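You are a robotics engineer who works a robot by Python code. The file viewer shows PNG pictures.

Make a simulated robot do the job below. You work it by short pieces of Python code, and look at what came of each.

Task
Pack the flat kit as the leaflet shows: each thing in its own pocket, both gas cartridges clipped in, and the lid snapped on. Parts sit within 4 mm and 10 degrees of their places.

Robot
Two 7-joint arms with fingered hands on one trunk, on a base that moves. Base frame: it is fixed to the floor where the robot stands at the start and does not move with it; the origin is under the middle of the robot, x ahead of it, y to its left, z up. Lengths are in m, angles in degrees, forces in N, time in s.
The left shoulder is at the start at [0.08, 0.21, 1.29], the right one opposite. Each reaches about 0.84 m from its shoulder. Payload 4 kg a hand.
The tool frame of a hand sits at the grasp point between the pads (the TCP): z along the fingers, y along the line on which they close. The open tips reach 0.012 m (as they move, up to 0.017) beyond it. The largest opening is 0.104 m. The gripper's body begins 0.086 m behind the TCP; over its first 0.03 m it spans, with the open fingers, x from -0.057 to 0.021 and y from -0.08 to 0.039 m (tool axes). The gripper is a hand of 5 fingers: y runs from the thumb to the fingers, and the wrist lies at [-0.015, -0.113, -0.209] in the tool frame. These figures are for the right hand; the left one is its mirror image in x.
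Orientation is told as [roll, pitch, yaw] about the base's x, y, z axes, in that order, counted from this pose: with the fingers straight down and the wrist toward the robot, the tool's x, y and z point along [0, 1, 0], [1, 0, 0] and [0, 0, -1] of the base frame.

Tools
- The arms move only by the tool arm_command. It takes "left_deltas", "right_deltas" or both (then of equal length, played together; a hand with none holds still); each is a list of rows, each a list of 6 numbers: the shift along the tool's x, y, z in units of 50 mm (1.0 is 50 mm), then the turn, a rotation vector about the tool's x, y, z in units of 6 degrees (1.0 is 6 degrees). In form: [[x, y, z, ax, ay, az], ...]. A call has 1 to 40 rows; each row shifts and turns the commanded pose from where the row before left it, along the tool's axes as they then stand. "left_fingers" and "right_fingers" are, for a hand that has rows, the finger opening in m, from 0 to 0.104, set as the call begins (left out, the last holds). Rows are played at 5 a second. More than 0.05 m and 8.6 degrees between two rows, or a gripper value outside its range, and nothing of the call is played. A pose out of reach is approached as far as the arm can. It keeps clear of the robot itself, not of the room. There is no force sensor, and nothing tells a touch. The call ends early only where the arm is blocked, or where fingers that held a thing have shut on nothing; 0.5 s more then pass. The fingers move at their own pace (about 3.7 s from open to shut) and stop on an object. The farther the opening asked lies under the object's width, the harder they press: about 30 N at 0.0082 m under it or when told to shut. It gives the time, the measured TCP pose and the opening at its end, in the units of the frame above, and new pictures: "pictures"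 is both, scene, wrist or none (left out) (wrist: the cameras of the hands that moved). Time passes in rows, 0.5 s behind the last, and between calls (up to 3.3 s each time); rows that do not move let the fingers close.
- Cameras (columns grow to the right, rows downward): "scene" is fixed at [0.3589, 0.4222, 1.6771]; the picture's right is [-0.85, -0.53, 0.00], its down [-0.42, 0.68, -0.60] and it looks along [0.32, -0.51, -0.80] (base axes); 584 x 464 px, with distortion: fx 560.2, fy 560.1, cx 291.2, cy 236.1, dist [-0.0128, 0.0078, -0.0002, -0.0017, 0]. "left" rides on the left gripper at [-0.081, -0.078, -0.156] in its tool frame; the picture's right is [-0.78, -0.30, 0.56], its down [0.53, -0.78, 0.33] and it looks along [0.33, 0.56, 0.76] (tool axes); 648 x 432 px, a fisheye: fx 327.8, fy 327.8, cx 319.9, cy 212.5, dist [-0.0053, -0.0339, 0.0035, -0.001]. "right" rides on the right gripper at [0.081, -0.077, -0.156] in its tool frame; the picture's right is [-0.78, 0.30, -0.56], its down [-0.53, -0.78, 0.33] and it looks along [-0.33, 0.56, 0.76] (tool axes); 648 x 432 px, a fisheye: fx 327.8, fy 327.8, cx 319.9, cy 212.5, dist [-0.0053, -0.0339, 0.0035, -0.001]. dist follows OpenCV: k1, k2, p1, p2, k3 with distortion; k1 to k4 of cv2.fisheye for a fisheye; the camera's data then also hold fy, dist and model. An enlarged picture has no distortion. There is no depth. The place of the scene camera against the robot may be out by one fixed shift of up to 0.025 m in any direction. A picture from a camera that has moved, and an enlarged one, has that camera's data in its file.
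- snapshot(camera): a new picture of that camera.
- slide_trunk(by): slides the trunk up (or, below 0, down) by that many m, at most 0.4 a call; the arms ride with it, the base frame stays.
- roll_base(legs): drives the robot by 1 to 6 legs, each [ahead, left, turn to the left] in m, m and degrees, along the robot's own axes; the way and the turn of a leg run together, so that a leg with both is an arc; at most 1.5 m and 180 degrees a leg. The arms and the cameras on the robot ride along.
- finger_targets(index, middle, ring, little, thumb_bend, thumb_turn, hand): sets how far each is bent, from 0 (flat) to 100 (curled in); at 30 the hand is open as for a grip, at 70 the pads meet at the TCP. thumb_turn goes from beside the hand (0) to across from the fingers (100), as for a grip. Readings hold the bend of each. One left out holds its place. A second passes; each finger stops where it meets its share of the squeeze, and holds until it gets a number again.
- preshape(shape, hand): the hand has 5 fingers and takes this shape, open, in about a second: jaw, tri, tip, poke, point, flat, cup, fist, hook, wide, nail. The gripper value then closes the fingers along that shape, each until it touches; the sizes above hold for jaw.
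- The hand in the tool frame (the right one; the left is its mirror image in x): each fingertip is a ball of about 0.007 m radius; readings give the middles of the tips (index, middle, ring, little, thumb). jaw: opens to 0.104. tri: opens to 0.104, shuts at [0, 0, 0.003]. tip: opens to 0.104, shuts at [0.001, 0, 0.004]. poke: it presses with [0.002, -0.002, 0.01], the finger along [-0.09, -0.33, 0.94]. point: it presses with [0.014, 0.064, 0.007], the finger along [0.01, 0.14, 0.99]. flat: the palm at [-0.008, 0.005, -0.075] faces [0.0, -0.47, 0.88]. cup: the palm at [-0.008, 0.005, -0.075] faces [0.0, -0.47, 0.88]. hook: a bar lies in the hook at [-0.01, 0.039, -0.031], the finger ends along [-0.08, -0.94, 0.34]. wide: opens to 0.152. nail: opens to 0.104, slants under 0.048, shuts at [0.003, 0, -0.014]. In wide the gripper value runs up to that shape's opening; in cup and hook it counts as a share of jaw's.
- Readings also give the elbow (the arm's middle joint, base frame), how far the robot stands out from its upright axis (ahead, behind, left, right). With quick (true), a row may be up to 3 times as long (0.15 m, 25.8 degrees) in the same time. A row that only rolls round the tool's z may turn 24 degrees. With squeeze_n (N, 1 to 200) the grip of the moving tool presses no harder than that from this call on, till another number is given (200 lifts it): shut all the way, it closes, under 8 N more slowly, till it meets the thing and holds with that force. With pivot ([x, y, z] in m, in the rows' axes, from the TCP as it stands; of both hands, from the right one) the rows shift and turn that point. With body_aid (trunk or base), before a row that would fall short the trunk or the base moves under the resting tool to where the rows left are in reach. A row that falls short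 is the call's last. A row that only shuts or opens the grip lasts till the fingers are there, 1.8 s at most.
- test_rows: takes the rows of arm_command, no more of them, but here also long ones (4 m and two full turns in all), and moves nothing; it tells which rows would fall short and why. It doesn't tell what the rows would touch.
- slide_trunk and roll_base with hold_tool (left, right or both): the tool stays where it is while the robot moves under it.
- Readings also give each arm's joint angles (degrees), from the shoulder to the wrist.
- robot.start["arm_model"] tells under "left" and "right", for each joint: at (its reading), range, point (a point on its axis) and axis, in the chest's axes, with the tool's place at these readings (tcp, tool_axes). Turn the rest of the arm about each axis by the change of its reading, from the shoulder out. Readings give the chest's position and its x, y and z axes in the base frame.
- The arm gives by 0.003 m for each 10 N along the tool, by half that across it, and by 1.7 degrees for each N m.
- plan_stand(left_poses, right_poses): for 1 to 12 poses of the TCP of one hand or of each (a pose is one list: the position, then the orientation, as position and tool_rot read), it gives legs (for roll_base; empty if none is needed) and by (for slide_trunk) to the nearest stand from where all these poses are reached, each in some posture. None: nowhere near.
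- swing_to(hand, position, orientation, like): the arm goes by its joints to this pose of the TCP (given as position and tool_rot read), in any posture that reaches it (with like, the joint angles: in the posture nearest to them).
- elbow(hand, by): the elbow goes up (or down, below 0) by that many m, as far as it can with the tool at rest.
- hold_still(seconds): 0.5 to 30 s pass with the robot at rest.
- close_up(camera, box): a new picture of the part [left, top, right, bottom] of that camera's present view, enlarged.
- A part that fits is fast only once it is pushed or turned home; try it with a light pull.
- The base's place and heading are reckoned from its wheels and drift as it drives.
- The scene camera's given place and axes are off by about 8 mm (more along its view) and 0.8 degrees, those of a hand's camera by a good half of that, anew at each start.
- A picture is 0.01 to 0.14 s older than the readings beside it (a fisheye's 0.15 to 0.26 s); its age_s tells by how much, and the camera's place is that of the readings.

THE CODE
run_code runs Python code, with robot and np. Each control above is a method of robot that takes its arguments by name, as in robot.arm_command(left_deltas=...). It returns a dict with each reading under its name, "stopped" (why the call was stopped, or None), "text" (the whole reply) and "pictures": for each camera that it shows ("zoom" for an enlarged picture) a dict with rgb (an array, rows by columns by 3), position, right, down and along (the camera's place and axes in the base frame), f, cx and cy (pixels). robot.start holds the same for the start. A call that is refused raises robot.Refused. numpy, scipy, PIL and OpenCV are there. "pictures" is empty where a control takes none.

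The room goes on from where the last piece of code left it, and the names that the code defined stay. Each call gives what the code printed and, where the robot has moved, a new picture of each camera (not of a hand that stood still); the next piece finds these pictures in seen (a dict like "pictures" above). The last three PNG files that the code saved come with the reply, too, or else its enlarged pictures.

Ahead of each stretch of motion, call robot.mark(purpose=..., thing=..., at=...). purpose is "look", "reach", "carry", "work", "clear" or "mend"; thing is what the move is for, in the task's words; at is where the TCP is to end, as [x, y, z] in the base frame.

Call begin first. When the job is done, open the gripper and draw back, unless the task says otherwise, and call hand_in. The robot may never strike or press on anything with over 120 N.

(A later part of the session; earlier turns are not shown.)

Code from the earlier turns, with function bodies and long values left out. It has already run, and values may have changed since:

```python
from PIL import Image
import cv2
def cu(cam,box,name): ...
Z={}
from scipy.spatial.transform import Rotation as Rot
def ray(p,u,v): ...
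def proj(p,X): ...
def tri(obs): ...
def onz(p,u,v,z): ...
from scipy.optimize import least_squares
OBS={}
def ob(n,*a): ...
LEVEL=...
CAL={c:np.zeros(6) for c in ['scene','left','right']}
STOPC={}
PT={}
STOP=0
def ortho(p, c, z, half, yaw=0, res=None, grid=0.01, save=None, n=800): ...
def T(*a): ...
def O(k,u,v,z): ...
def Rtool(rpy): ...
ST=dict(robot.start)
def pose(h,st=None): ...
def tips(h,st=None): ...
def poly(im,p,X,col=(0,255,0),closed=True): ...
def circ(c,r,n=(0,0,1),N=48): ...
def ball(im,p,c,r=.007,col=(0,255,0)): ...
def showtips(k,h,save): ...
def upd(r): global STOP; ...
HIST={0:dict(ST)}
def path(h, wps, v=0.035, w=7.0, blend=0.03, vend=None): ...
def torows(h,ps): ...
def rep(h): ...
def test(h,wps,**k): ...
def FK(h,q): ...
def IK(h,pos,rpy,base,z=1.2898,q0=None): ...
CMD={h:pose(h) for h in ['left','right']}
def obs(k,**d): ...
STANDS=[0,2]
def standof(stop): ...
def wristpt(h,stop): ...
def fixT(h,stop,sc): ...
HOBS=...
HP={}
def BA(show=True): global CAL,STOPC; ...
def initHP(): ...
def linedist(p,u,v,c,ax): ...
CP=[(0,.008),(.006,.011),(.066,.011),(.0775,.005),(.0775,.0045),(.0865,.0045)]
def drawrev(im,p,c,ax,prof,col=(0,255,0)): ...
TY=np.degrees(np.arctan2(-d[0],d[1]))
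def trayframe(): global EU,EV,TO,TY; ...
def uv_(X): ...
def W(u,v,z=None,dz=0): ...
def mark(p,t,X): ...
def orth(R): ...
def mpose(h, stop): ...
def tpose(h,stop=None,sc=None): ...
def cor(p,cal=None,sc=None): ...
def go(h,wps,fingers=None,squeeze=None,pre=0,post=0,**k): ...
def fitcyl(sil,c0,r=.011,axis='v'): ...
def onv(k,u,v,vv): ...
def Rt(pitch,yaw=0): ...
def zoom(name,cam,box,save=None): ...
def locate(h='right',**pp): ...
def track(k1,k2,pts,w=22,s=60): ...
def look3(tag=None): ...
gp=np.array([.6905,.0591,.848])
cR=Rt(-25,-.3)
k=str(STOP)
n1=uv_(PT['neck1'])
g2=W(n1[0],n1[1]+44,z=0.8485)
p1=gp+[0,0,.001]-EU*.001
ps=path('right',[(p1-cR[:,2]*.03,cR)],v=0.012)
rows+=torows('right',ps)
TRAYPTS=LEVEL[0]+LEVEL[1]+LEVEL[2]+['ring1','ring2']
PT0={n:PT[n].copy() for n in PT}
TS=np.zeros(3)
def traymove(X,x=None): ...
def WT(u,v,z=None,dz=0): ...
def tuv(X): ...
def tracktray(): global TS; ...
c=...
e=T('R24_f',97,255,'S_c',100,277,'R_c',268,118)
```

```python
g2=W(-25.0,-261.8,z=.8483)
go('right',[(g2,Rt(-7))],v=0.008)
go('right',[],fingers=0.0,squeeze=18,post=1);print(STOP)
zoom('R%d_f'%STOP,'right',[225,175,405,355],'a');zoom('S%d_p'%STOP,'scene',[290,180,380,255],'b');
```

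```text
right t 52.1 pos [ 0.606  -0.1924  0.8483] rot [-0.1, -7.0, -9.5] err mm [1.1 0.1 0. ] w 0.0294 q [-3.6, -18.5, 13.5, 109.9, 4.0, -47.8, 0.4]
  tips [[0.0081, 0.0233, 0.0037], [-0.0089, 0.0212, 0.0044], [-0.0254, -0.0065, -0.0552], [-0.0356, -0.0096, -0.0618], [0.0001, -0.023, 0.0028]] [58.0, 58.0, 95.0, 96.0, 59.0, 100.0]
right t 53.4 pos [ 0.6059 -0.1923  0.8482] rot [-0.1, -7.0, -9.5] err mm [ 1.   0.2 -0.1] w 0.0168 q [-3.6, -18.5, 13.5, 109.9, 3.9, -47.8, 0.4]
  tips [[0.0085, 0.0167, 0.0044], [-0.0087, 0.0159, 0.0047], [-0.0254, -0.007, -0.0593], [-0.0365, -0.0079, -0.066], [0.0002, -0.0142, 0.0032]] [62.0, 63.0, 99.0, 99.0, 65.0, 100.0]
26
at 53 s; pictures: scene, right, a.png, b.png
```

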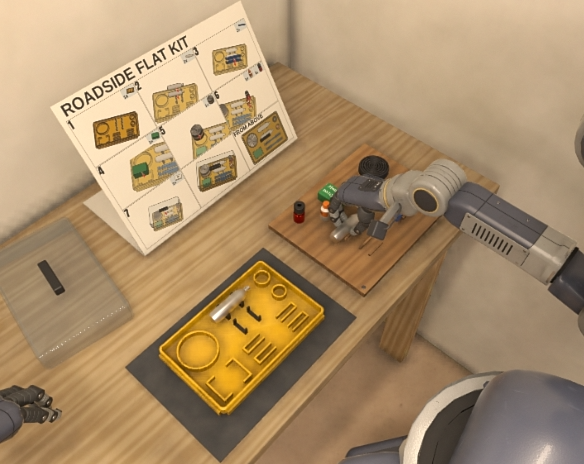

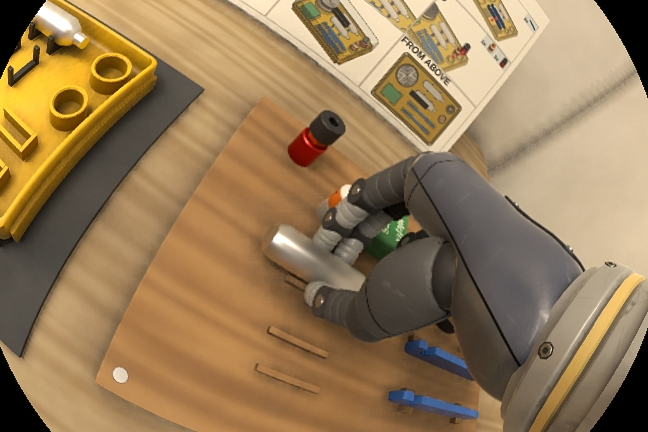

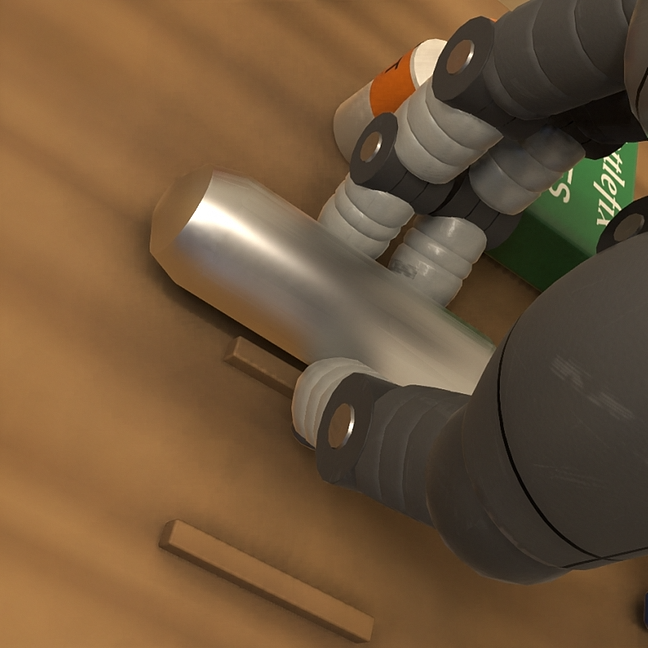

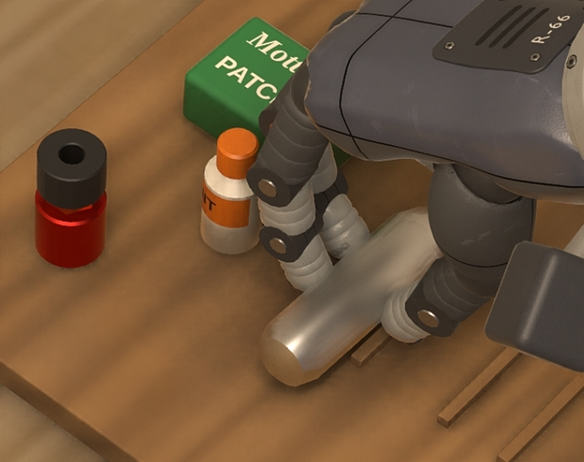

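```python
tg=WT(-20,0,dz=1)
mark('carry','second gas cartridge',tg)
go('right',[(g2+[0,0,.016]-EU*.002,Rt(-8))],v=0.01)
assert ST['right_width']>0.016
ty=np.degrees(TS[2])
go('right',[(W(-32,-250,z=.888),Rt(-10)),(WT(-21.5,0,z=.888),Rt(-22,ty)),(WT(-21.5,0,dz=15),Rt(-22,ty))],v=0.022,blend=.02);print(STOP)
look3()
```

```text
right t 54.6 pos [ 0.604  -0.1918  0.8644] rot [-0.1, -7.8, -9.5] err mm [1.1 0.3 0.1] w 0.0171 q [-3.5, -19.0, 13.6, 113.0, 3.9, -49.6, 0.5]
  tips [[0.0085, 0.0167, 0.0044], [-0.0087, 0.0159, 0.0047], [-0.0246, -0.0043, -0.0652], [-0.037, -0.0056, -0.0711], [0.0002, -0.0142, 0.0032]] [63.0, 63.0, 100.0, 100.0, 65.0, 100.0]
right t 58.2 pos [0.6532 0.0652 0.8591] rot [-0.2, -22.1, -9.8] err mm [ 0.5  0.7 -2. ] w 0.0165 q [-14.7, 1.3, -35.8, 89.3, -54.6, -65.1, 73.3]
  tips [[0.0081, 0.0156, 0.0046], [-0.0087, 0.0159, 0.0047], [-0.0246, -0.0043, -0.0652], [-0.037, -0.0056, -0.0711], [0.0, -0.0151, 0.0031]] [63.0, 63.0, 100.0, 100.0, 65.0, 100.0]
28
at 58 s; pictures: scene, right, a.png, b.png, c.png
```

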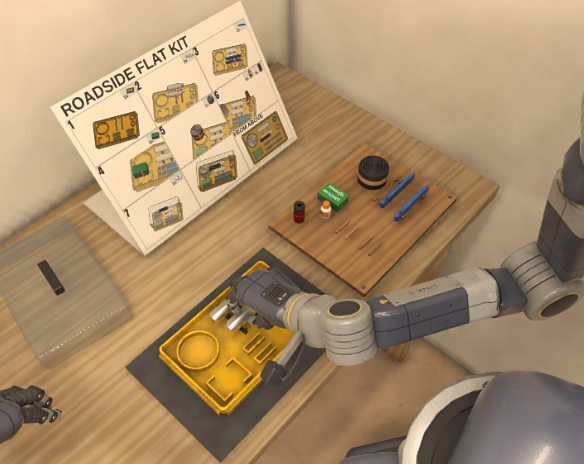

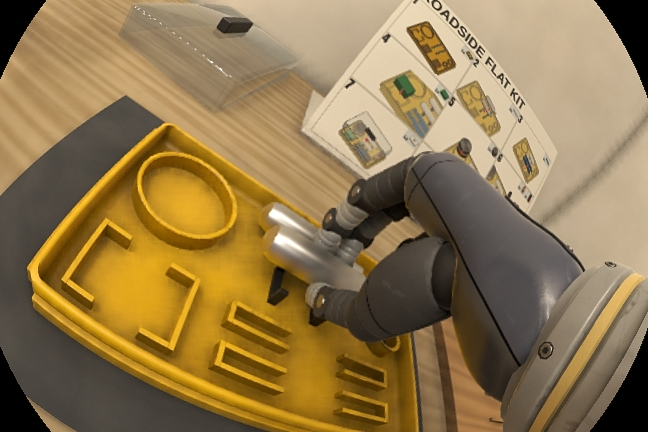

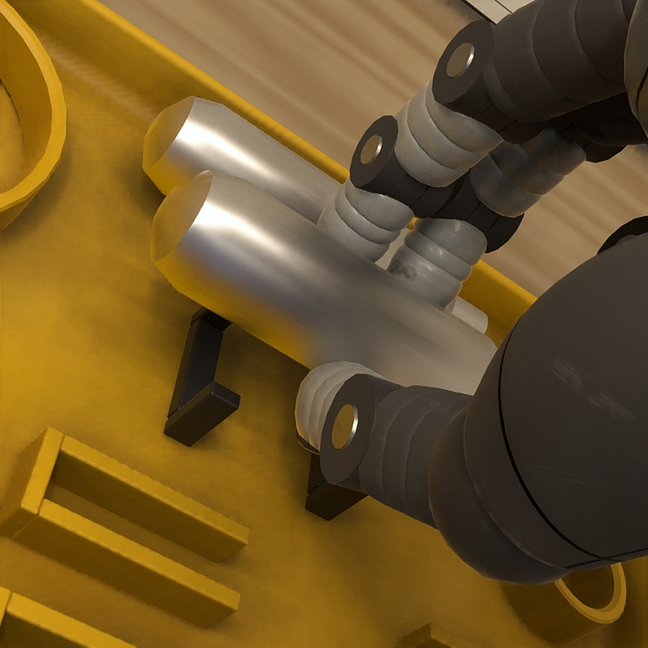

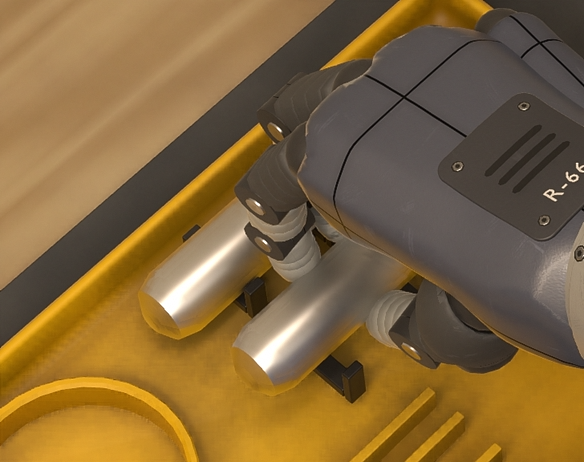

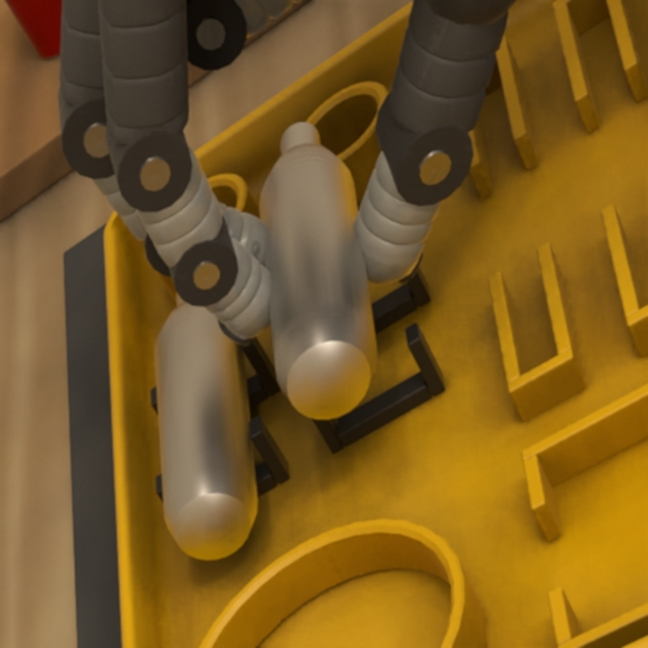

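```python
from scipy.ndimage import map_coordinates,gaussian_filter1d
def snap(k,u,v,t,s=5,L=10):
    t=np.array(t,float);t/=np.linalg.norm(t);n=np.array([-t[1],t[0]]);o=np.arange(-s-2,s+2.01,.25);l=np.arange(-L,L+1)
    X=np.array([u,v])+o[:,None,None]*n+l[None,:,None]*t;im=Z[k]['rgb'].astype(float)
    pr=np.stack([map_coordinates(im[...,c],[X[...,1],X[...,0]],order=1).mean(1) for c in range(3)],1)
    g=np.linalg.norm(gaussian_filter1d(pr,3,axis=0,order=1),axis=1);g[abs(o)>s]=0
    return tuple(np.array([u,v])+o[g.argmax()]*n)
def snapsil(sil,c,ax=None):
    ax=EV if ax is None else ax;out={}
    for k in sil:
        p=cor(Z[k]);out[k]=[]
        for u,v in sil[k]:
            o,d=ray(p,u,v);X=o+d*((c-o)@d);out[k].append(snap(k,u,v,proj(p,X+ax*.002)-proj(p,X)))
    return out
locate(R28_f=dict(c2LN=(226,394),l1FL=(49,426),l1NL=(19,507)))
P,R=tpose('right');print('tcp',tuv(P),'cmd',tuv(CMD['right'][0]))
c,a=fitcyl(snapsil({'R28_f':[(270,195),(305,217),(470,324),(200,304),(250,334),(290,358)],'L28_f':[(261,210),(275,350),(277,375),(372,310),(376,360)],'S28_f':[(262,313),(285,293),(322,363),(352,334)]},P),P)
print(tuv(c),R.T@(c-P))
e=T('R28_f',181,214,'L28_f',327,378,'S28_f',254,371);print(tuv(e[0]),e[1])
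c1,a=fitcyl(snapsil({'R28_f':[(250,121),(290,148),(325,173)],'L28_f':[(156,360),(160,440),(163,510),(251,460),(257,505)],'S28_f':[(165,259),(220,214),(220,313),(240,293)]},WT(20,0)),WT(20,0));print('first',tuv(c1))
e=T('R28_f',167,134,'L28_f',211,527,'S28_f',160,315);print(tuv(e[0]),e[1])
```

```text
locate res [ 0.6 -0.3 -0.7  0.2  0.2 -0.2] tcp [-19.1   0.5  16.2] rot [-0.02 -0.19 -0.01]
tcp [-20.0214   0.9457  16.1617] cmd [-21.5   0.   15. ]
res [ 0.1  0.1 -0.1 -0.2 -0.2 -0.2  0.7  0.7  0.6 -0.7 -0.9 -1.1 -1.1  1.   1.  -0.1  0. ] yaw,pitch [-0.6503  0.4141]
[-18.6008   0.9531  16.3094] [0.     0.0014 0.0004]
[-18.6685  40.1346  16.4107] [0.4 1.  1.2]
res [-0.   0.  -0.   0.   0.   0.  -0.  -0.1  0.  -0.   0.1  0.1 -0.   0. ] yaw,pitch [-0.3415  0.1094]
first [20.0882  0.0005  0.0353]
[20.7081 40.6233 -1.1258] [0.2 0.2 0.2]
at 58 s; pictures: none, as the robot has not moved
```

```python
zoom('R28_u','right',[150,280,400,432],'a')
for k,nm in(('L28_f','b'),('S28_f','c')):
    p=cor(Z[k]);im=p['rgb'].copy();drawrev(im,p,WT(-18.6,41,dz=16.3),-EV,CP);drawrev(im,p,WT(20,41,dz=0),-EV,CP)
    for n in TRAYPTS: cv2.circle(im,tuple(np.round(proj(p,PT[n])).astype(int)),2,(255,0,0),-1)
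    Image.fromarray(im).save(nm+'.png')
```

```text
at 58 s; pictures: a.png, b.png, c.png
```

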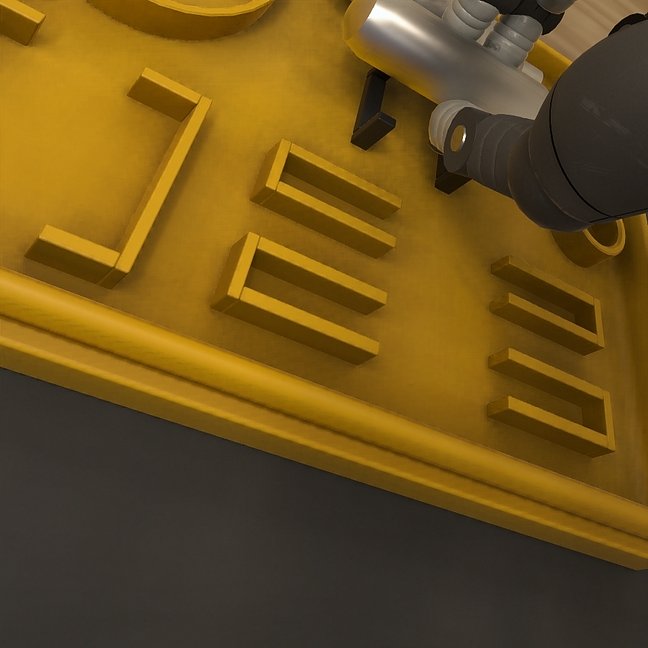

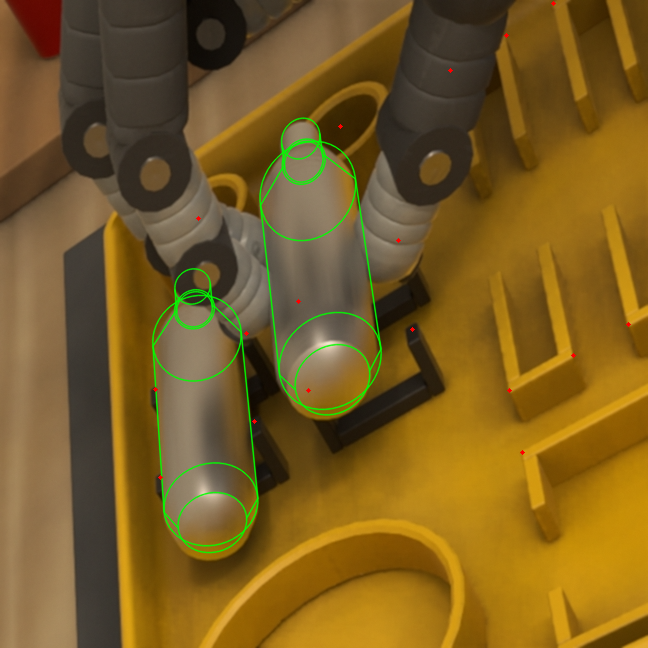

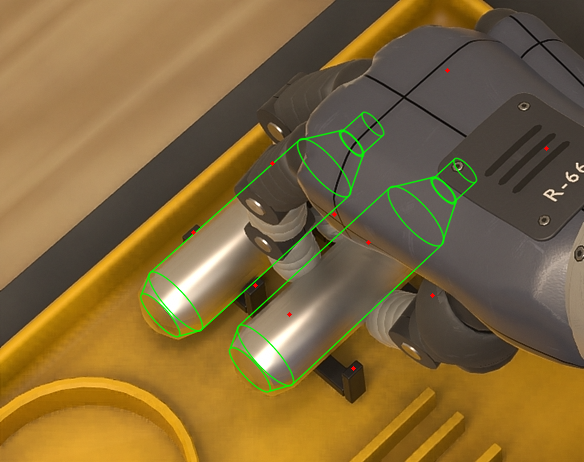

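```python
locate(R28_f=dict(c2LN=(226,394),l1FL=(49,426)),R28_u=dict(pFR=(213,100),pNR=(128,273),l1FL=(281,138),l1NL=(265,185),l2FL=(248,231),l2NL=(227,294),l1FR=(601,300),l1NR=(605,347),l2FR=(610,392),l2NR=(615,451)))
P,R=tpose('right');print('tcp',tuv(P),'cmd',tuv(CMD['right'][0]))
c,a=fitcyl(snapsil({'R28_f':[(270,195),(305,217),(470,324),(200,304),(250,334),(290,358)],'L28_f':[(261,210),(275,350),(277,375),(372,310),(376,360)],'S28_f':[(262,313),(285,293),(322,363),(352,334)]},P),P)
print(tuv(c),R.T@(c-P))
e=T('R28_f',181,214,'L28_f',327,384,'S28_f',254,371);print(tuv(e[0]),e[1]);print([uv_(cor(Z[k])['position']) for k in['R28_f','L28_f','S28_f']])
```

```text
locate res [ 1.3 -0.8  0.4 -0.2 -1.6  0.7 -3.7  0.2  1.6 -0.3  0.4  0.4  1.7  0.1  0.1  0.  -1.3 -0.2 -0.9  0.8 -0.6 -0.4  0.2 -0. ] tcp [-19.4   0.6  16.2] rot [ 0.14 -0.35  0.03]
tcp [-20.3034   1.061   16.2149] cmd [-21.5   0.   15. ]
res [ 0.1  0.1 -0.  -0.2 -0.2 -0.1  0.7  0.7  0.6 -0.7 -0.9 -1.1 -1.1  1.   1.  -0.1  0. ] yaw,pitch [-0.5481  0.2102]
[-18.4907   1.0703  16.0459] [0.     0.0016 0.0008]
[-17.9935  39.8778  15.3064] [0.7 0.9 1.4]
[array([-150.7672,   85.9202,  131.0314]), array([-102.1596,  404.489 ,  265.3863]), array([-370.7298,  293.7839,  817.7222])]
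at 58 s; pictures: none, as the robot has not moved
```

```python
upd(robot.hold_still(seconds=0.5));rep('right');look3();print(STOP,[Z[k+'29_f']['age_s'] for k in 'RSL'])
print('L',track('L28_f','L29_f',[(327,400),(300,135),(415,335)]),'S',track('S28_f','S29_f',[(254,371),(355,380)]),'R',track('R28_f','R29_f',[(181,214),(226,394),(49,430)]))
```

```text
right t 58.7 pos [0.6532 0.0651 0.8593] rot [-0.1, -22.1, -9.8] err mm [ 0.5  0.6 -1.8] w 0.0165 q [-14.7, 1.3, -35.8, 89.4, -54.5, -65.0, 73.2]
  tips [[0.0081, 0.0156, 0.0046], [-0.0087, 0.0159, 0.0047], [-0.0246, -0.0043, -0.0652], [-0.037, -0.0056, -0.0711], [0.0, -0.0151, 0.0031]] [63.0, 63.0, 100.0, 100.0, 65.0, 100.0]
29 [0.241, 0.078, 0.252]
L [(7.3, 7.2, 0.99), (6.8, 8.3, 0.88), (0.0, -0.0, 0.99)] S [(-0.2, -0.6, 1.0), (0.0, -0.0, 1.0)] R [(0.0, 0.0, 0.99), (8.2, -9.0, 0.99), (8.4, -9.7, 0.96)]
at 59 s; pictures: scene, a.png, b.png, c.png
```

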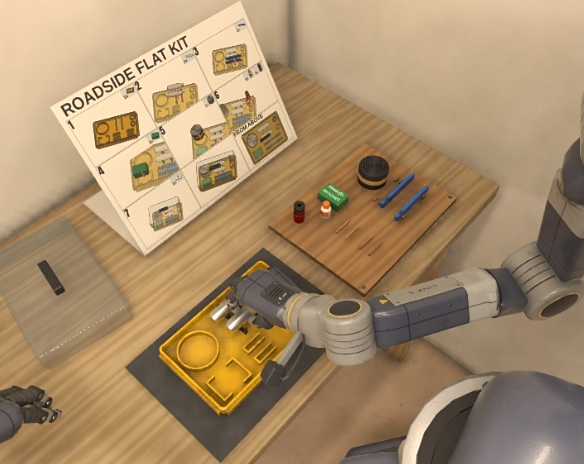

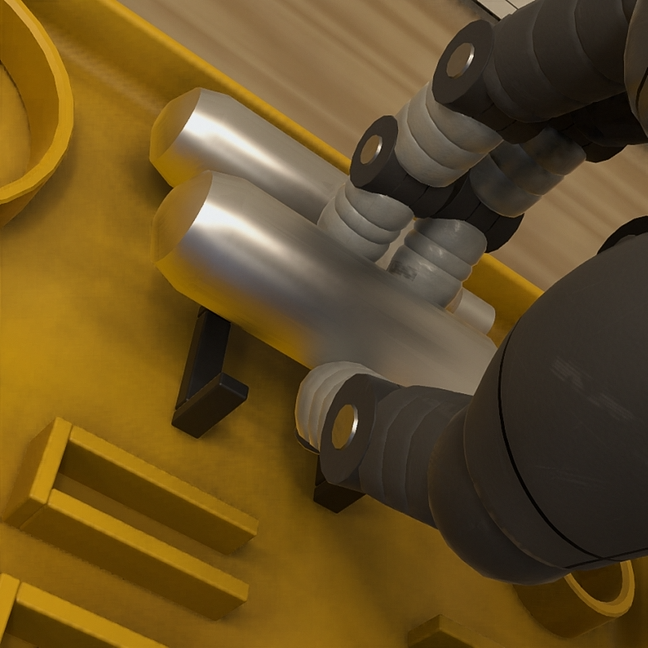

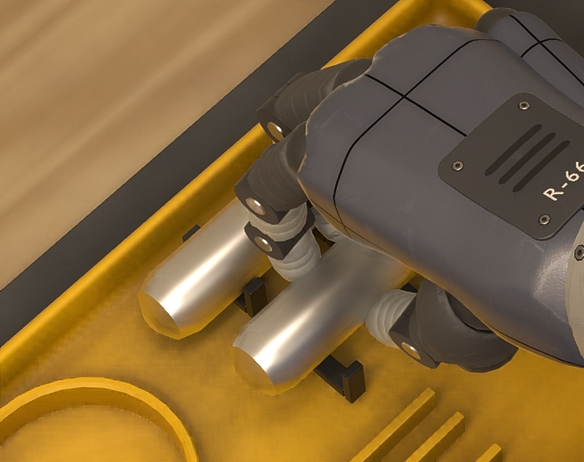

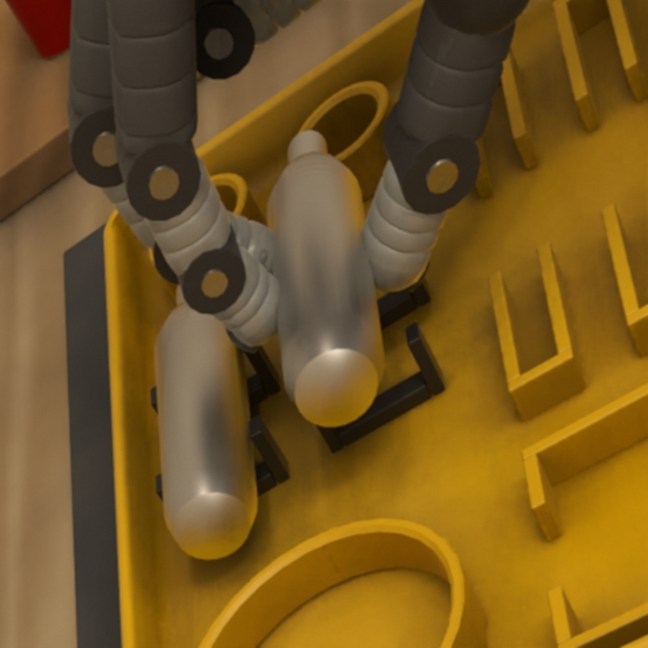

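```python
zoom('R29_u','right',[150,280,400,432],'a')
d28=dict(pFR=(213,100),pNR=(128,273),l1FL=(281,138),l1NL=(265,185),l2FL=(248,231),l2NL=(227,294),l1FR=(601,300),l1NR=(605,347),l2FR=(610,392),l2NR=(615,451));d28.pop('pNR')
d29={n:(u+t[0],v+t[1]) for (n,(u,v)),t in zip(d28.items(),track('R28_u','R29_u',list(d28.values()),w=14,s=25))}
obs('R29_u',**d29);obs('R29_f',c2LN=(234.2,385),l1FL=(57.4,416.3))
for k in('R29_u','R29_f'): Z[k]['TS']=TS.copy()
for n in('dip4','th4'): HOBS.pop(n)
for n in('dip10','th10'): HOBS[n]=[o for o in HOBS[n] if o[0]!='S10_f']
HOBS['dip29']=[('R29_f','right',29,371,149),('L29_f','right',29,214,284),('S29_f','right',29,261,243)]
HOBS['th29']=[('R29_f','right',29,345,426),('L29_f','right',29,441,176),('S29_f','right',29,410,351)]
HOBS['pip29']=[('R29_f','right',29,461,59),('L29_f','right',29,163,184),('S29_f','right',29,253,206)]
LOOSE={('right',4):.004,('right',10):.004,('right',11):.0015,('right',2):.0015,('left',2):.0015}
DIST=[('matFR','matFL',.32),('matNR','matNL',.32),('matFR','matNR',.22),('matFL','matNL',.22)]
def BA(show=True):
    global CAL,STOPC
    names=[n for n in OBS if len({(Z[k]['cam'],Z[k]['stop'] if Z[k]['cam']!='scene' else 0) for k in OBS[n]})>=2]
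    pics=sorted({k for n in names for k in OBS[n]})
    stops=sorted({(Z[k]['cam'],Z[k]['stop']) for k in pics if Z[k]['cam']!='scene'})+[('stand',i) for i in range(len(STANDS)-1)]
    X0=np.array([tri([(cor(Z[k]),*uv) for k,uv in OBS[n].items()])[0] for n in names]+[HP.get(n,np.zeros(3)) for n in HOBS])
    cams=['scene','left','right'];ns=len(stops);ist=np.array([n in TRAYPTS for n in names])
    byp={k:([i for i,n in enumerate(names) if k in OBS[n]],np.array([OBS[n][k] for n in names if k in OBS[n]])) for k in pics}
    def un(x):
        return {c:x[6*i:6*i+6] for i,c in enumerate(cams)},{s:x[18+6*i:24+6*i] for i,s in enumerate(stops)},x[18+6*ns:].reshape(-1,3)
    def f(x):
        cal,sc,X=un(x);r=[]
        for k in pics:
            idx,uv=byp[k];Y=X[idx]
            if 'TS' in Z[k]: Y=np.where(ist[idx,None],traymove(Y,Z[k]['TS']),Y)
            r.append(((proj(cor(Z[k],cal,sc),Y)-uv)/1.0).ravel())
        for j,n in enumerate(HOBS):
            for k,h,st,u,v in HOBS[n]:
                P,R=tpose(h,st,sc);r.append((proj(cor(Z[k],cal,sc),P+R@(X[len(names)+j]*[1 if h=='right' else -1,1,1]))-[u,v])/1.5)
        r.append(cal['scene']/np.array([.014]*3+[.009]*3))
        for c in cams[1:]: r.append(cal[c]/np.array([.0025,.0025,.004]+[.005]*3))
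        for s in stops: r.append(sc[s]/np.array([.004,.004,.0001,.0002,.0002,.006] if s[0]=='stand' else [LOOSE.get(s,.0008)]*3+[.01 if s in LOOSE else .003]*3))
        for g in LEVEL:
            idx=[names.index(n) for n in g if n in names]
            if len(idx)>1: r.append((X[idx,2]-X[idx,2].mean())/.0002)
        r.append([(np.linalg.norm(X[names.index(a)]-X[names.index(b)])-d)/.001 for a,b,d in DIST])
        return np.concatenate(r)
    x0=np.concatenate([CAL[c] for c in cams]+[STOPC.get(s,np.zeros(6)) for s in stops]+[X0.ravel()])
    s=least_squares(f,x0,x_scale=0.001,loss='soft_l1',f_scale=2,max_nfev=15)
    CAL,sc,X=un(s.x);STOPC.update(sc)
    sd=np.sqrt(np.diag(np.linalg.inv(s.jac.T@s.jac)));sdc,_,sdX=un(sd)
    for c in cams: print(c,(CAL[c][:3]*1000).round(1),np.degrees(CAL[c][3:]).round(2),'sd',(sdc[c][:3]*1000).round(1))
    for k,v in sc.items(): print(k,(v[:3]*1000).round(1),np.degrees(v[3:]).round(2),'' if k[0]=='stand' else ((tpose(*k)[0]-pose(k[0],HIST[k[1]])[0])*1000).round(1))
    for i,n in enumerate(names):
        PT[n]=X[i];PT0[n]=X[i].copy()
        if show is True or (show and n in show): print(n,X[i],(sdX[i]*1000).round(1))
    for j,n in enumerate(HOBS):
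        HP[n]=X[len(names)+j]
        print(n,HP[n],[round(float(np.linalg.norm(proj(cor(Z[k]),tpose(h,st)[0]+tpose(h,st)[1]@(HP[n]*[1 if h=='right' else -1,1,1]))-[u,v])),1) for k,h,st,u,v in HOBS[n]])
    trayframe()
    for n in TRAYPTS: PT[n]=traymove(PT0[n])
initHP();BA(['screwL','ring1','c1LF','neck2','glue','matFR']);print(TO,TY)
P,R=tpose('right');print('tcp',tuv(P),'cmd',tuv(CMD['right'][0]))
c,a=fitcyl(snapsil({'R29_f':[(270,195),(305,217),(470,324),(200,304),(250,334),(290,358)],'L29_f':[(268,218),(282,357),(284,382),(379,317),(383,367)],'S29_f':[(262,313),(285,293),(322,363),(352,334)]},P),P)
print(tuv(c),R.T@(c-P))
e=T('R29_f',181,214,'L29_f',335,388,'S29_f',254,371);print(tuv(e[0]),e[1])
c1,a=fitcyl(snapsil({'R29_f':[(257,113),(297,140),(332,165)],'L29_f':[(156,360),(160,440),(163,510),(251,460),(257,505)],'S29_f':[(165,259),(220,214),(220,313),(240,293)]},WT(20,0)),WT(20,0));print('first',tuv(c1))
e=T('R29_f',174,126,'L29_f',211,527,'S29_f',160,315);print(tuv(e[0]),e[1])
```

```text
scene [ 8.8  2.6 12.8] [ 0.4  -0.01 -0.72] sd [2.3 2.1 2.2]
left [ 1.6 -0.2  5. ] [ 0.42  0.21 -0.22] sd [1.2 1.1 1.7]
right [-2.4 -0.8 -2.5] [-0.07 -0.37 -0.09] sd [1.2 1.  1.7]
('left', 0) [ 0.  -0.1 -0. ] [-0.01 -0.12 -0.03] [-0.5 -3.4  0.2]
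('left', 2) [-0.5  0.9 -1. ] [-0.04  0.11  0.01] [-0.9  0.  -0.6]
('left', 10) [-0.2 -0.   0.1] [ 0.03  0.19 -0.09] [-1.1 -0.6  0.4]
('right', 0) [-0.1  0.   0.4] [0.03 0.02 0.05] [-1.  -0.8 -0.4]
('right', 2) [-0.1  0.5  1.2] [-0.17  0.13 -0.08] [ 0.2 -0.5  0.8]
('right', 4) [ 0.6 -0.1  2.9] [-0.35  0.12  0.54] [ 0.3 -0.1  1.5]
('right', 6) [-0.5 -0.6 -0.6] [-0.03  0.05 -0.07] [-0.3 -0.9 -0.6]
('right', 10) [ 0.1 -1.1  0.2] [ 0.3   0.02 -0.01] [0.  0.6 0.5]
('right', 11) [0.8 1.8 0.3] [-0.23  0.15 -0.24] [0.2 0.6 0.3]
('right', 29) [ 0.6 -0.1 -0.1] [ 0.08 -0.03  0.  ] [0.2 0.4 0.3]
('stand', 0) [-0.5 -2.   0. ] [ 0.   -0.   -0.03] 
ring1 [ 0.6788 -0.0168  0.842 ] [1.1 1.  2. ]
c1LF [0.708  0.0715 0.8452] [1.1 1.  2. ]
matFR [ 0.7214 -0.0823  0.8249] [1.2 1.1 2. ]
glue [ 0.6563 -0.1984  0.8773] [1.2 1.2 2. ]
screwL [ 0.5208 -0.0996  0.8341] [1.2 1.1 2. ]
neck2 [ 0.544  -0.2295  0.8478] [1.3 1.2 2. ]
dip [ 0.0129  0.0541 -0.014 ] [1.4, 1.2, 1.1, 0.5]
pip [ 0.0147  0.0452 -0.0378] [0.8, 0.6, 0.9, 0.5]
th [ 0.0083 -0.0527 -0.0205] [0.2, 0.1, 0.2]
dip6 [ 0.0146  0.0247 -0.0097] [0.1, 0.2]
th6 [ 0.0066 -0.0239 -0.0176] [0.6, 1.4]
pip6 [ 0.0171  0.0324 -0.0349] [0.3, 0.7]
dip10 [ 0.0151  0.0256 -0.0111] [0.6, 0.5, 0.6, 1.5]
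th10 [ 0.0063 -0.025  -0.0181] [0.3, 0.9, 0.3, 1.4]
dip29 [ 0.0155  0.026  -0.0115] [0.8, 0.5, 1.4]
th29 [ 0.0073 -0.0241 -0.0188] [1.0, 1.0, 1.6]
pip29 [ 0.0175  0.0337 -0.0358] [1.9, 0.5, 2.3]
[0.6729 0.0612 0.8451] -9.561438143703697
tcp [-20.9285   1.5347  14.4157] cmd [-21.4124   0.3942  15.9431]
res [-0.   0.1 -0.1  0.1 -0.  -0.1  0.1 -0.1 -0.1  0.2 -0.5 -0.1 -0.   0.1  0.  -0.  -0.1] yaw,pitch [-0.2196 -1.19  ]
[-17.9278   1.5501  12.3468] [0.    0.002 0.003]
[-18.2704  39.6666  13.2778] [0.1 0.2 0.3]
res [ 0.   0.  -0.   0.   0.   0.   0.1 -0.1  0.1  0.   0.1  0.1 -0.  -0. ] yaw,pitch [-0.1878 -0.1806]
first [20.4672  0.0024 -0.5688]
[20.7916 40.6889 -1.306 ] [0.1 0.2 0.1]
at 59 s; pictures: a.png
```

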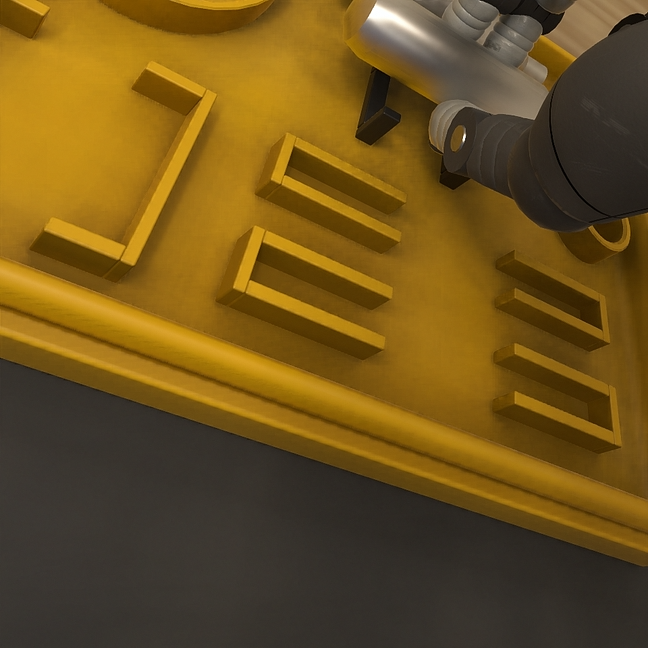

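```python
cp,cR=CMD['right'];ty=np.degrees(TS[2]);cR=Rt(-25,ty)
p1=cp+EU*(-.0018)+EV*.0005+[0,0,-.003];p2=p1+[0,0,-.0105];seat=p2.copy()
go('right',[(p1,cR),(p2,cR)],v=0.004,blend=0.002)
mark('work','second gas cartridge',p2)
go('right',[(p2+[0,0,-.007],cR)],v=0.004,fingers=0.0,squeeze=28,post=2);print(STOP)
look3()
```

```text
right t 60.3 pos [0.6508 0.0652 0.8468] rot [-0.2, -24.9, -9.8] err mm [-0.2 -0.1 -0.8] w 0.0165 q [-15.2, 0.1, -36.3, 86.0, -60.4, -62.9, 79.2]
  tips [[0.0081, 0.0156, 0.0046], [-0.0087, 0.0159, 0.0047], [-0.0246, -0.0043, -0.0652], [-0.037, -0.0056, -0.0711], [0.0, -0.0151, 0.0031]] [63.0, 63.0, 100.0, 100.0, 65.0, 100.0]
right t 61.6 pos [0.6515 0.0668 0.8457] rot [0.0, -25.3, -9.7] err mm [0.5 1.5 5.1] w 0.015 q [-15.2, 0.2, -36.3, 85.3, -60.8, -62.4, 80.0]
  tips [[0.0081, 0.0156, 0.0046], [-0.0087, 0.0159, 0.0047], [-0.0246, -0.0043, -0.0652], [-0.037, -0.0056, -0.0711], [-0.0004, -0.014, 0.0024]] [63.0, 63.0, 100.0, 100.0, 65.0, 100.0]
31
at 62 s; pictures: scene, right, a.png, b.png, c.png
```

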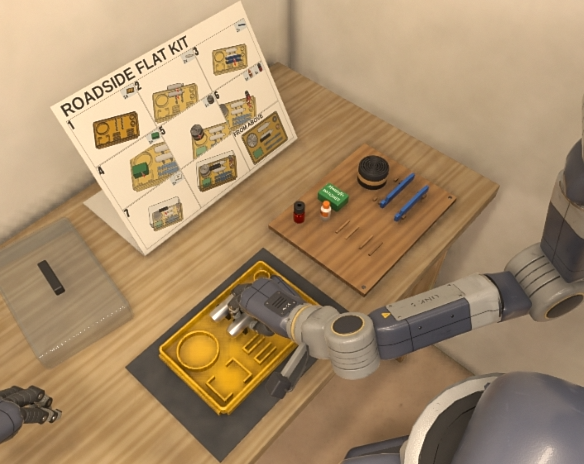

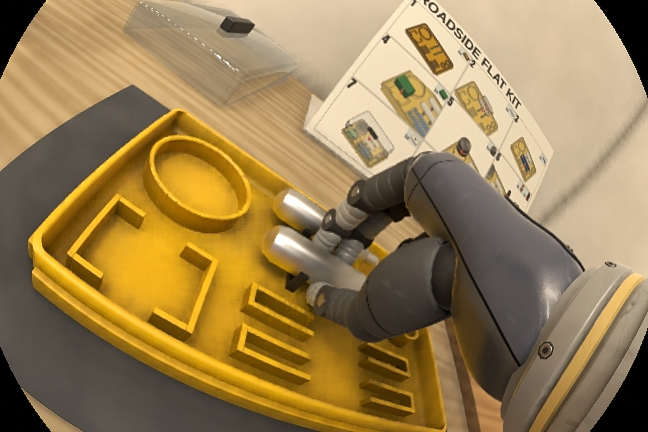

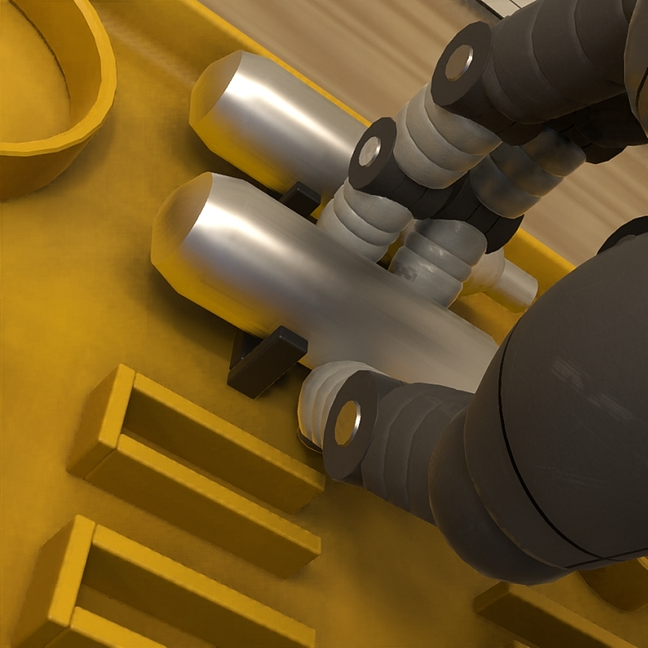

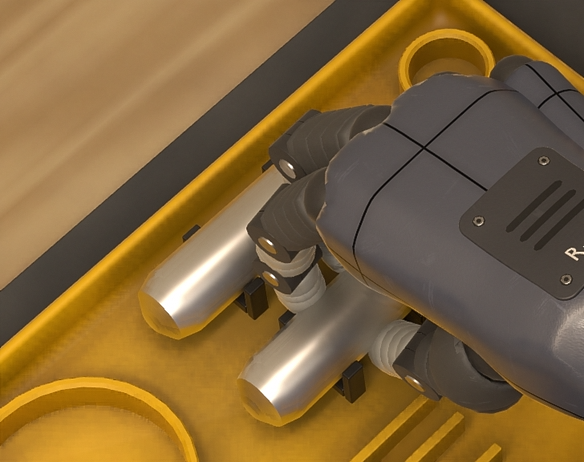

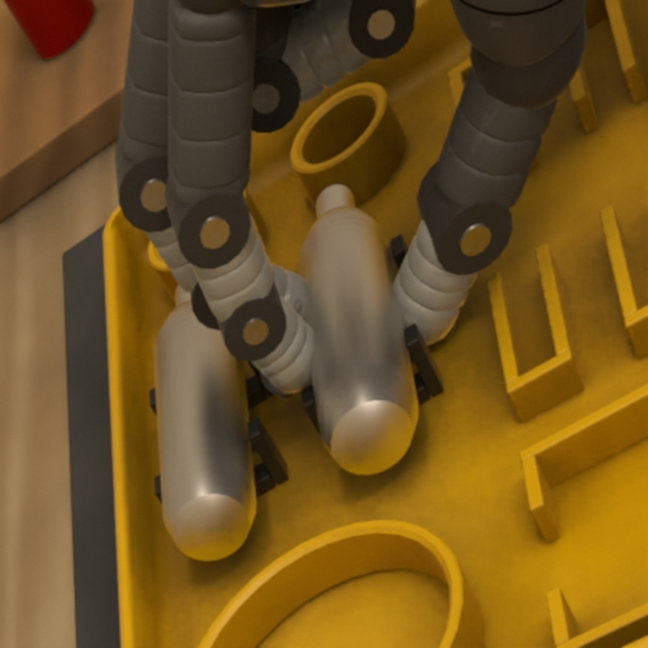

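```python
locate(R31_f=dict(c2LN=(294,337),l1FL=(120,362),l1NL=(96,443),l2FL=(77,514),l2NL=(47,618)))
P,R=tpose('right');print('tcp',tuv(P),'cmd',tuv(CMD['right'][0]))
c,a=fitcyl(snapsil({'R31_f':[(260,189),(305,218),(470,324),(200,304),(240,329),(185,295)],'L31_f':[(303,255),(317,410),(320,432),(413,385),(417,410)],'S31_f':[(262,349),(275,338),(315,404),(345,374)]},P),P)
print(tuv(c),R.T@(c-P))
e=T('R31_f',181,215,'L31_f',371,438,'S31_f',259,402);print(tuv(e[0]),e[1])
e=T('R31_f',217,90,'L31_f',210,528,'S31_f',160,315);print(tuv(e[0]),e[1])
```

```text
locate res [ 0.4  0.5 -0.8  1.3  1.1 -3.2 -0.6  0.3 -0.  -0. ] tcp [-21.7   2.3   0.4] rot [ 0.01 -0.   -0.1 ]
tcp [-22.6625   2.8238   0.3744] cmd [-23.215    0.8849  -4.5569]
res [ 0.1  0.1 -0.   0.   0.  -0.  -0.1  0.3  0.2 -0.2 -0.3 -1.  -1.   0.  -1.  -0.   0.1] yaw,pitch [-0.3669  0.7428]
[-20.1607   2.8367  -0.5994] [0.     0.0018 0.0019]
[-20.0309  40.9696  -0.9734] [0.3 0.2 0.3]
[21.0823 40.3767 -1.3177] [0.5 0.3 0.5]
at 62 s; pictures: none, as the robot has not moved
```

```python
cR=CMD['right'][1]
go('right',[(seat+[0,0,-.0105],cR)],v=0.004,post=1)
go('right',[(seat+[0,0,.003],cR)],v=0.006,fingers=0.0,squeeze=15,post=2);print(STOP)
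look3();k=str(STOP)
print('S base2,base1,ring,prongs',track('S31_f','S%s_f'%k,[(259,402),(160,315),(100,390),(255,300),(355,380)]))
print('L base2,neck2,base1,prongs',track('L31_f','L%s_f'%k,[(371,455),(335,200),(210,545),(425,370),(275,465)]))
```

```text
right t 62.5 pos [0.6514 0.0665 0.8453] rot [0.1, -25.4, -9.8] err mm [0.4 1.2 8.2] w 0.015 q [-15.3, 0.2, -36.2, 85.0, -61.1, -62.2, 80.4]
  tips [[0.0099, 0.0154, 0.0039], [-0.0091, 0.0166, 0.0039], [-0.0246, -0.0043, -0.0652], [-0.037, -0.0056, -0.0711], [-0.0006, -0.0139, 0.0022]] [63.0, 63.0, 100.0, 100.0, 65.0, 100.0]
right t 64.0 pos [0.6529 0.0661 0.8493] rot [-0.3, -24.9, -9.7] err mm [ 1.9  0.8 -1.3] w 0.016 q [-15.3, 0.1, -36.2, 86.4, -60.2, -63.1, 78.7]
  tips [[0.0086, 0.0157, 0.0038], [-0.0079, 0.0161, 0.0039], [-0.0246, -0.0043, -0.0652], [-0.037, -0.0056, -0.0711], [-0.0004, -0.0162, 0.0024]] [64.0, 63.0, 100.0, 100.0, 64.0, 100.0]
33
S base2,base1,ring,prongs [(1.2, -7.0, 0.99), (-0.0, -0.0, 1.0), (0.0, -0.0, 1.0), (-0.0, -0.0, 0.9), (-0.1, -0.6, 0.86)]
L base2,neck2,base1,prongs [(-3.1, -15.1, 0.99), (-1.9, -13.3, 0.93), (1.6, -0.2, 1.0), (-0.9, -5.6, 0.95), (1.9, -0.1, 0.99)]
at 64 s; pictures: scene, right, a.png, b.png, c.png
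```

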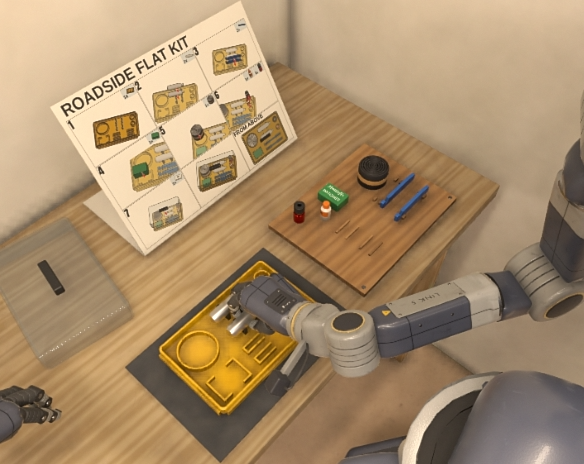

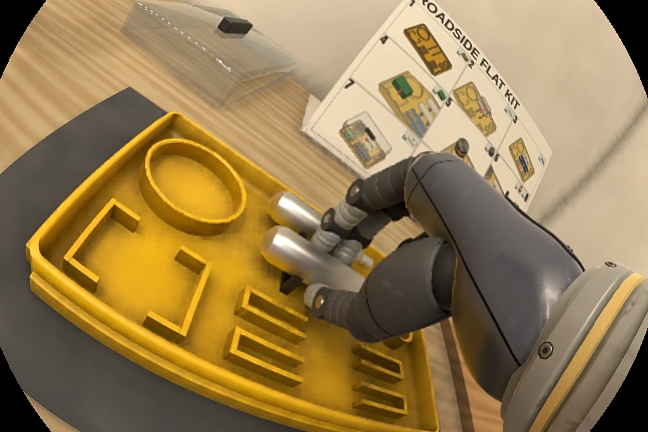

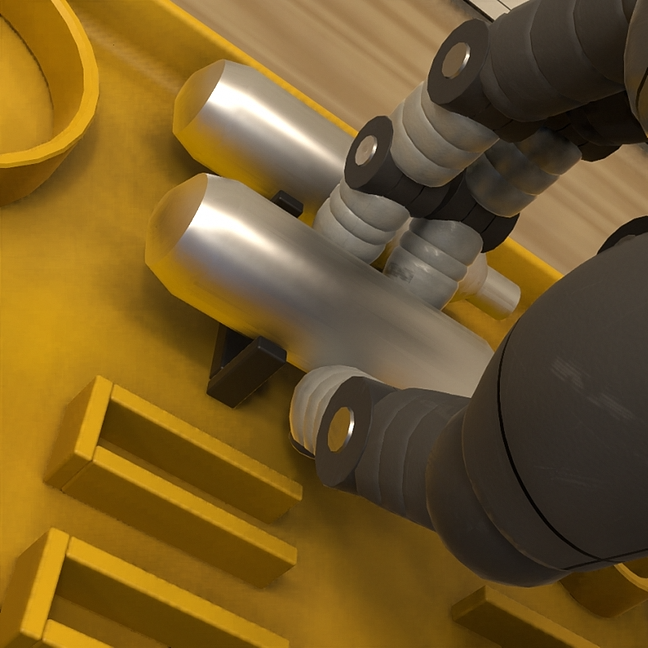

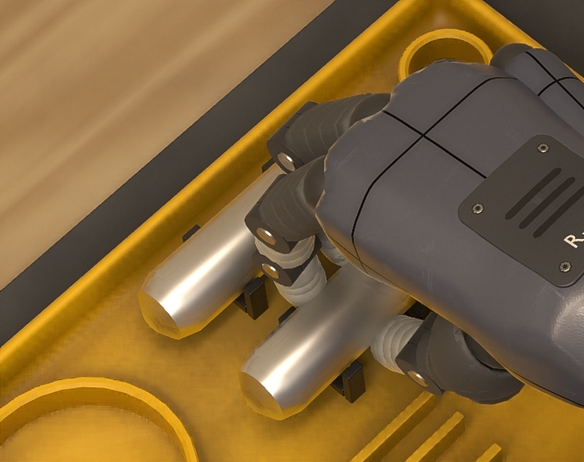

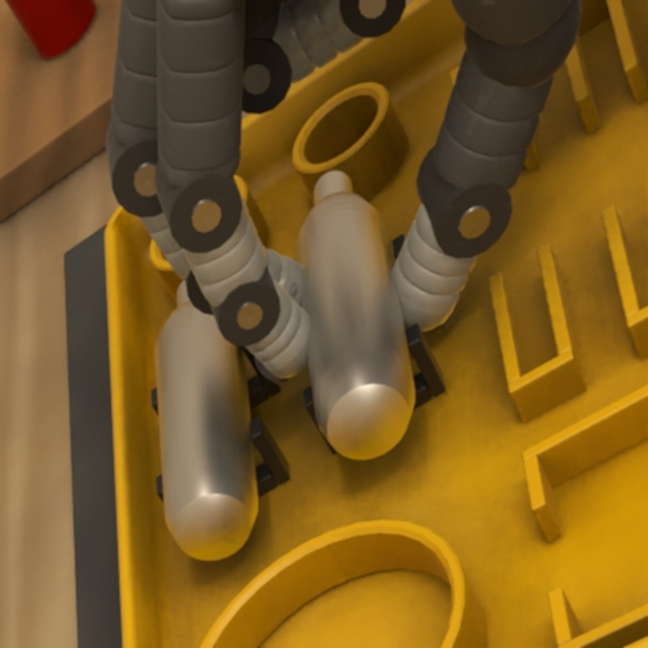

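```python
mark('work','second gas cartridge',seat)
go('right',[(seat+[0,0,.013],cR)],v=0.006)
go('right',[(seat+[0,0,-.0005],cR)],v=0.005)
def release(h,width,first,then,n=2,**k):
    ps=[first]*n;rows=torows(h,ps);CMD[h]=ps[-1]
    ps=path(h,then,**k);rows+=torows(h,ps)
    r=upd(robot.arm_command(**{h+'_deltas':rows,h+'_fingers':width}));CMD[h]=ps[-1];rep(h)
    if r.get('stopped'): CMD[h]=pose(h);raise RuntimeError(r['stopped'])
p1=seat+[0,0,.001]
release('right',0.026,(p1,cR),[(p1-cR[:,2]*.013,cR),(WT(-21,0.5,dz=25),Rt(-12,ty))],v=0.006,w=5,blend=.005)
zoom('Sa_f','scene',[195,265,275,345])
print('S base2,base1',track('S31_f','Sa_f',[(259,402),(160,315)]))
look3()
```

```text
right t 65.0 pos [0.653  0.0655 0.8592] rot [-0.3, -24.9, -9.7] err mm [ 2.   0.2 -1.4] w 0.016 q [-15.3, 0.1, -36.1, 88.2, -59.4, -63.9, 76.9]
  tips [[0.0086, 0.0157, 0.0038], [-0.0079, 0.0161, 0.0039], [-0.0246, -0.0043, -0.0652], [-0.037, -0.0056, -0.0711], [-0.0004, -0.0162, 0.0024]] [64.0, 63.0, 100.0, 100.0, 64.0, 100.0]
right t 66.4 pos [0.6524 0.0662 0.847 ] rot [-0.3, -25.0, -9.8] err mm [ 1.4  0.9 -0.1] w 0.0156 q [-15.4, 0.1, -36.1, 85.9, -60.5, -62.8, 79.4]
  tips [[0.0086, 0.0157, 0.0038], [-0.0079, 0.0161, 0.0039], [-0.0246, -0.0043, -0.0652], [-0.037, -0.0056, -0.0711], [0.0005, -0.0155, 0.0033]] [64.0, 64.0, 100.0, 100.0, 65.0, 100.0]
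right t 68.7 pos [0.653  0.0659 0.8692] rot [-0.1, -12.2, -9.7] err mm [-0.1  1.4 -0.9] w 0.0247 q [-13.9, 5.8, -33.8, 93.1, -39.0, -71.9, 61.7]
  tips [[0.0086, 0.0197, 0.0035], [-0.0091, 0.0204, 0.0038], [-0.0249, -0.0065, -0.0559], [-0.0362, -0.0075, -0.0616], [-0.0002, -0.0208, 0.003]] [60.0, 59.0, 95.0, 96.0, 60.0, 100.0]
S base2,base1 [(-2.3, -2.5, 0.99), (0.0, -0.0, 1.0)]
at 69 s; pictures: scene, right, a.png, b.png, c.png
```

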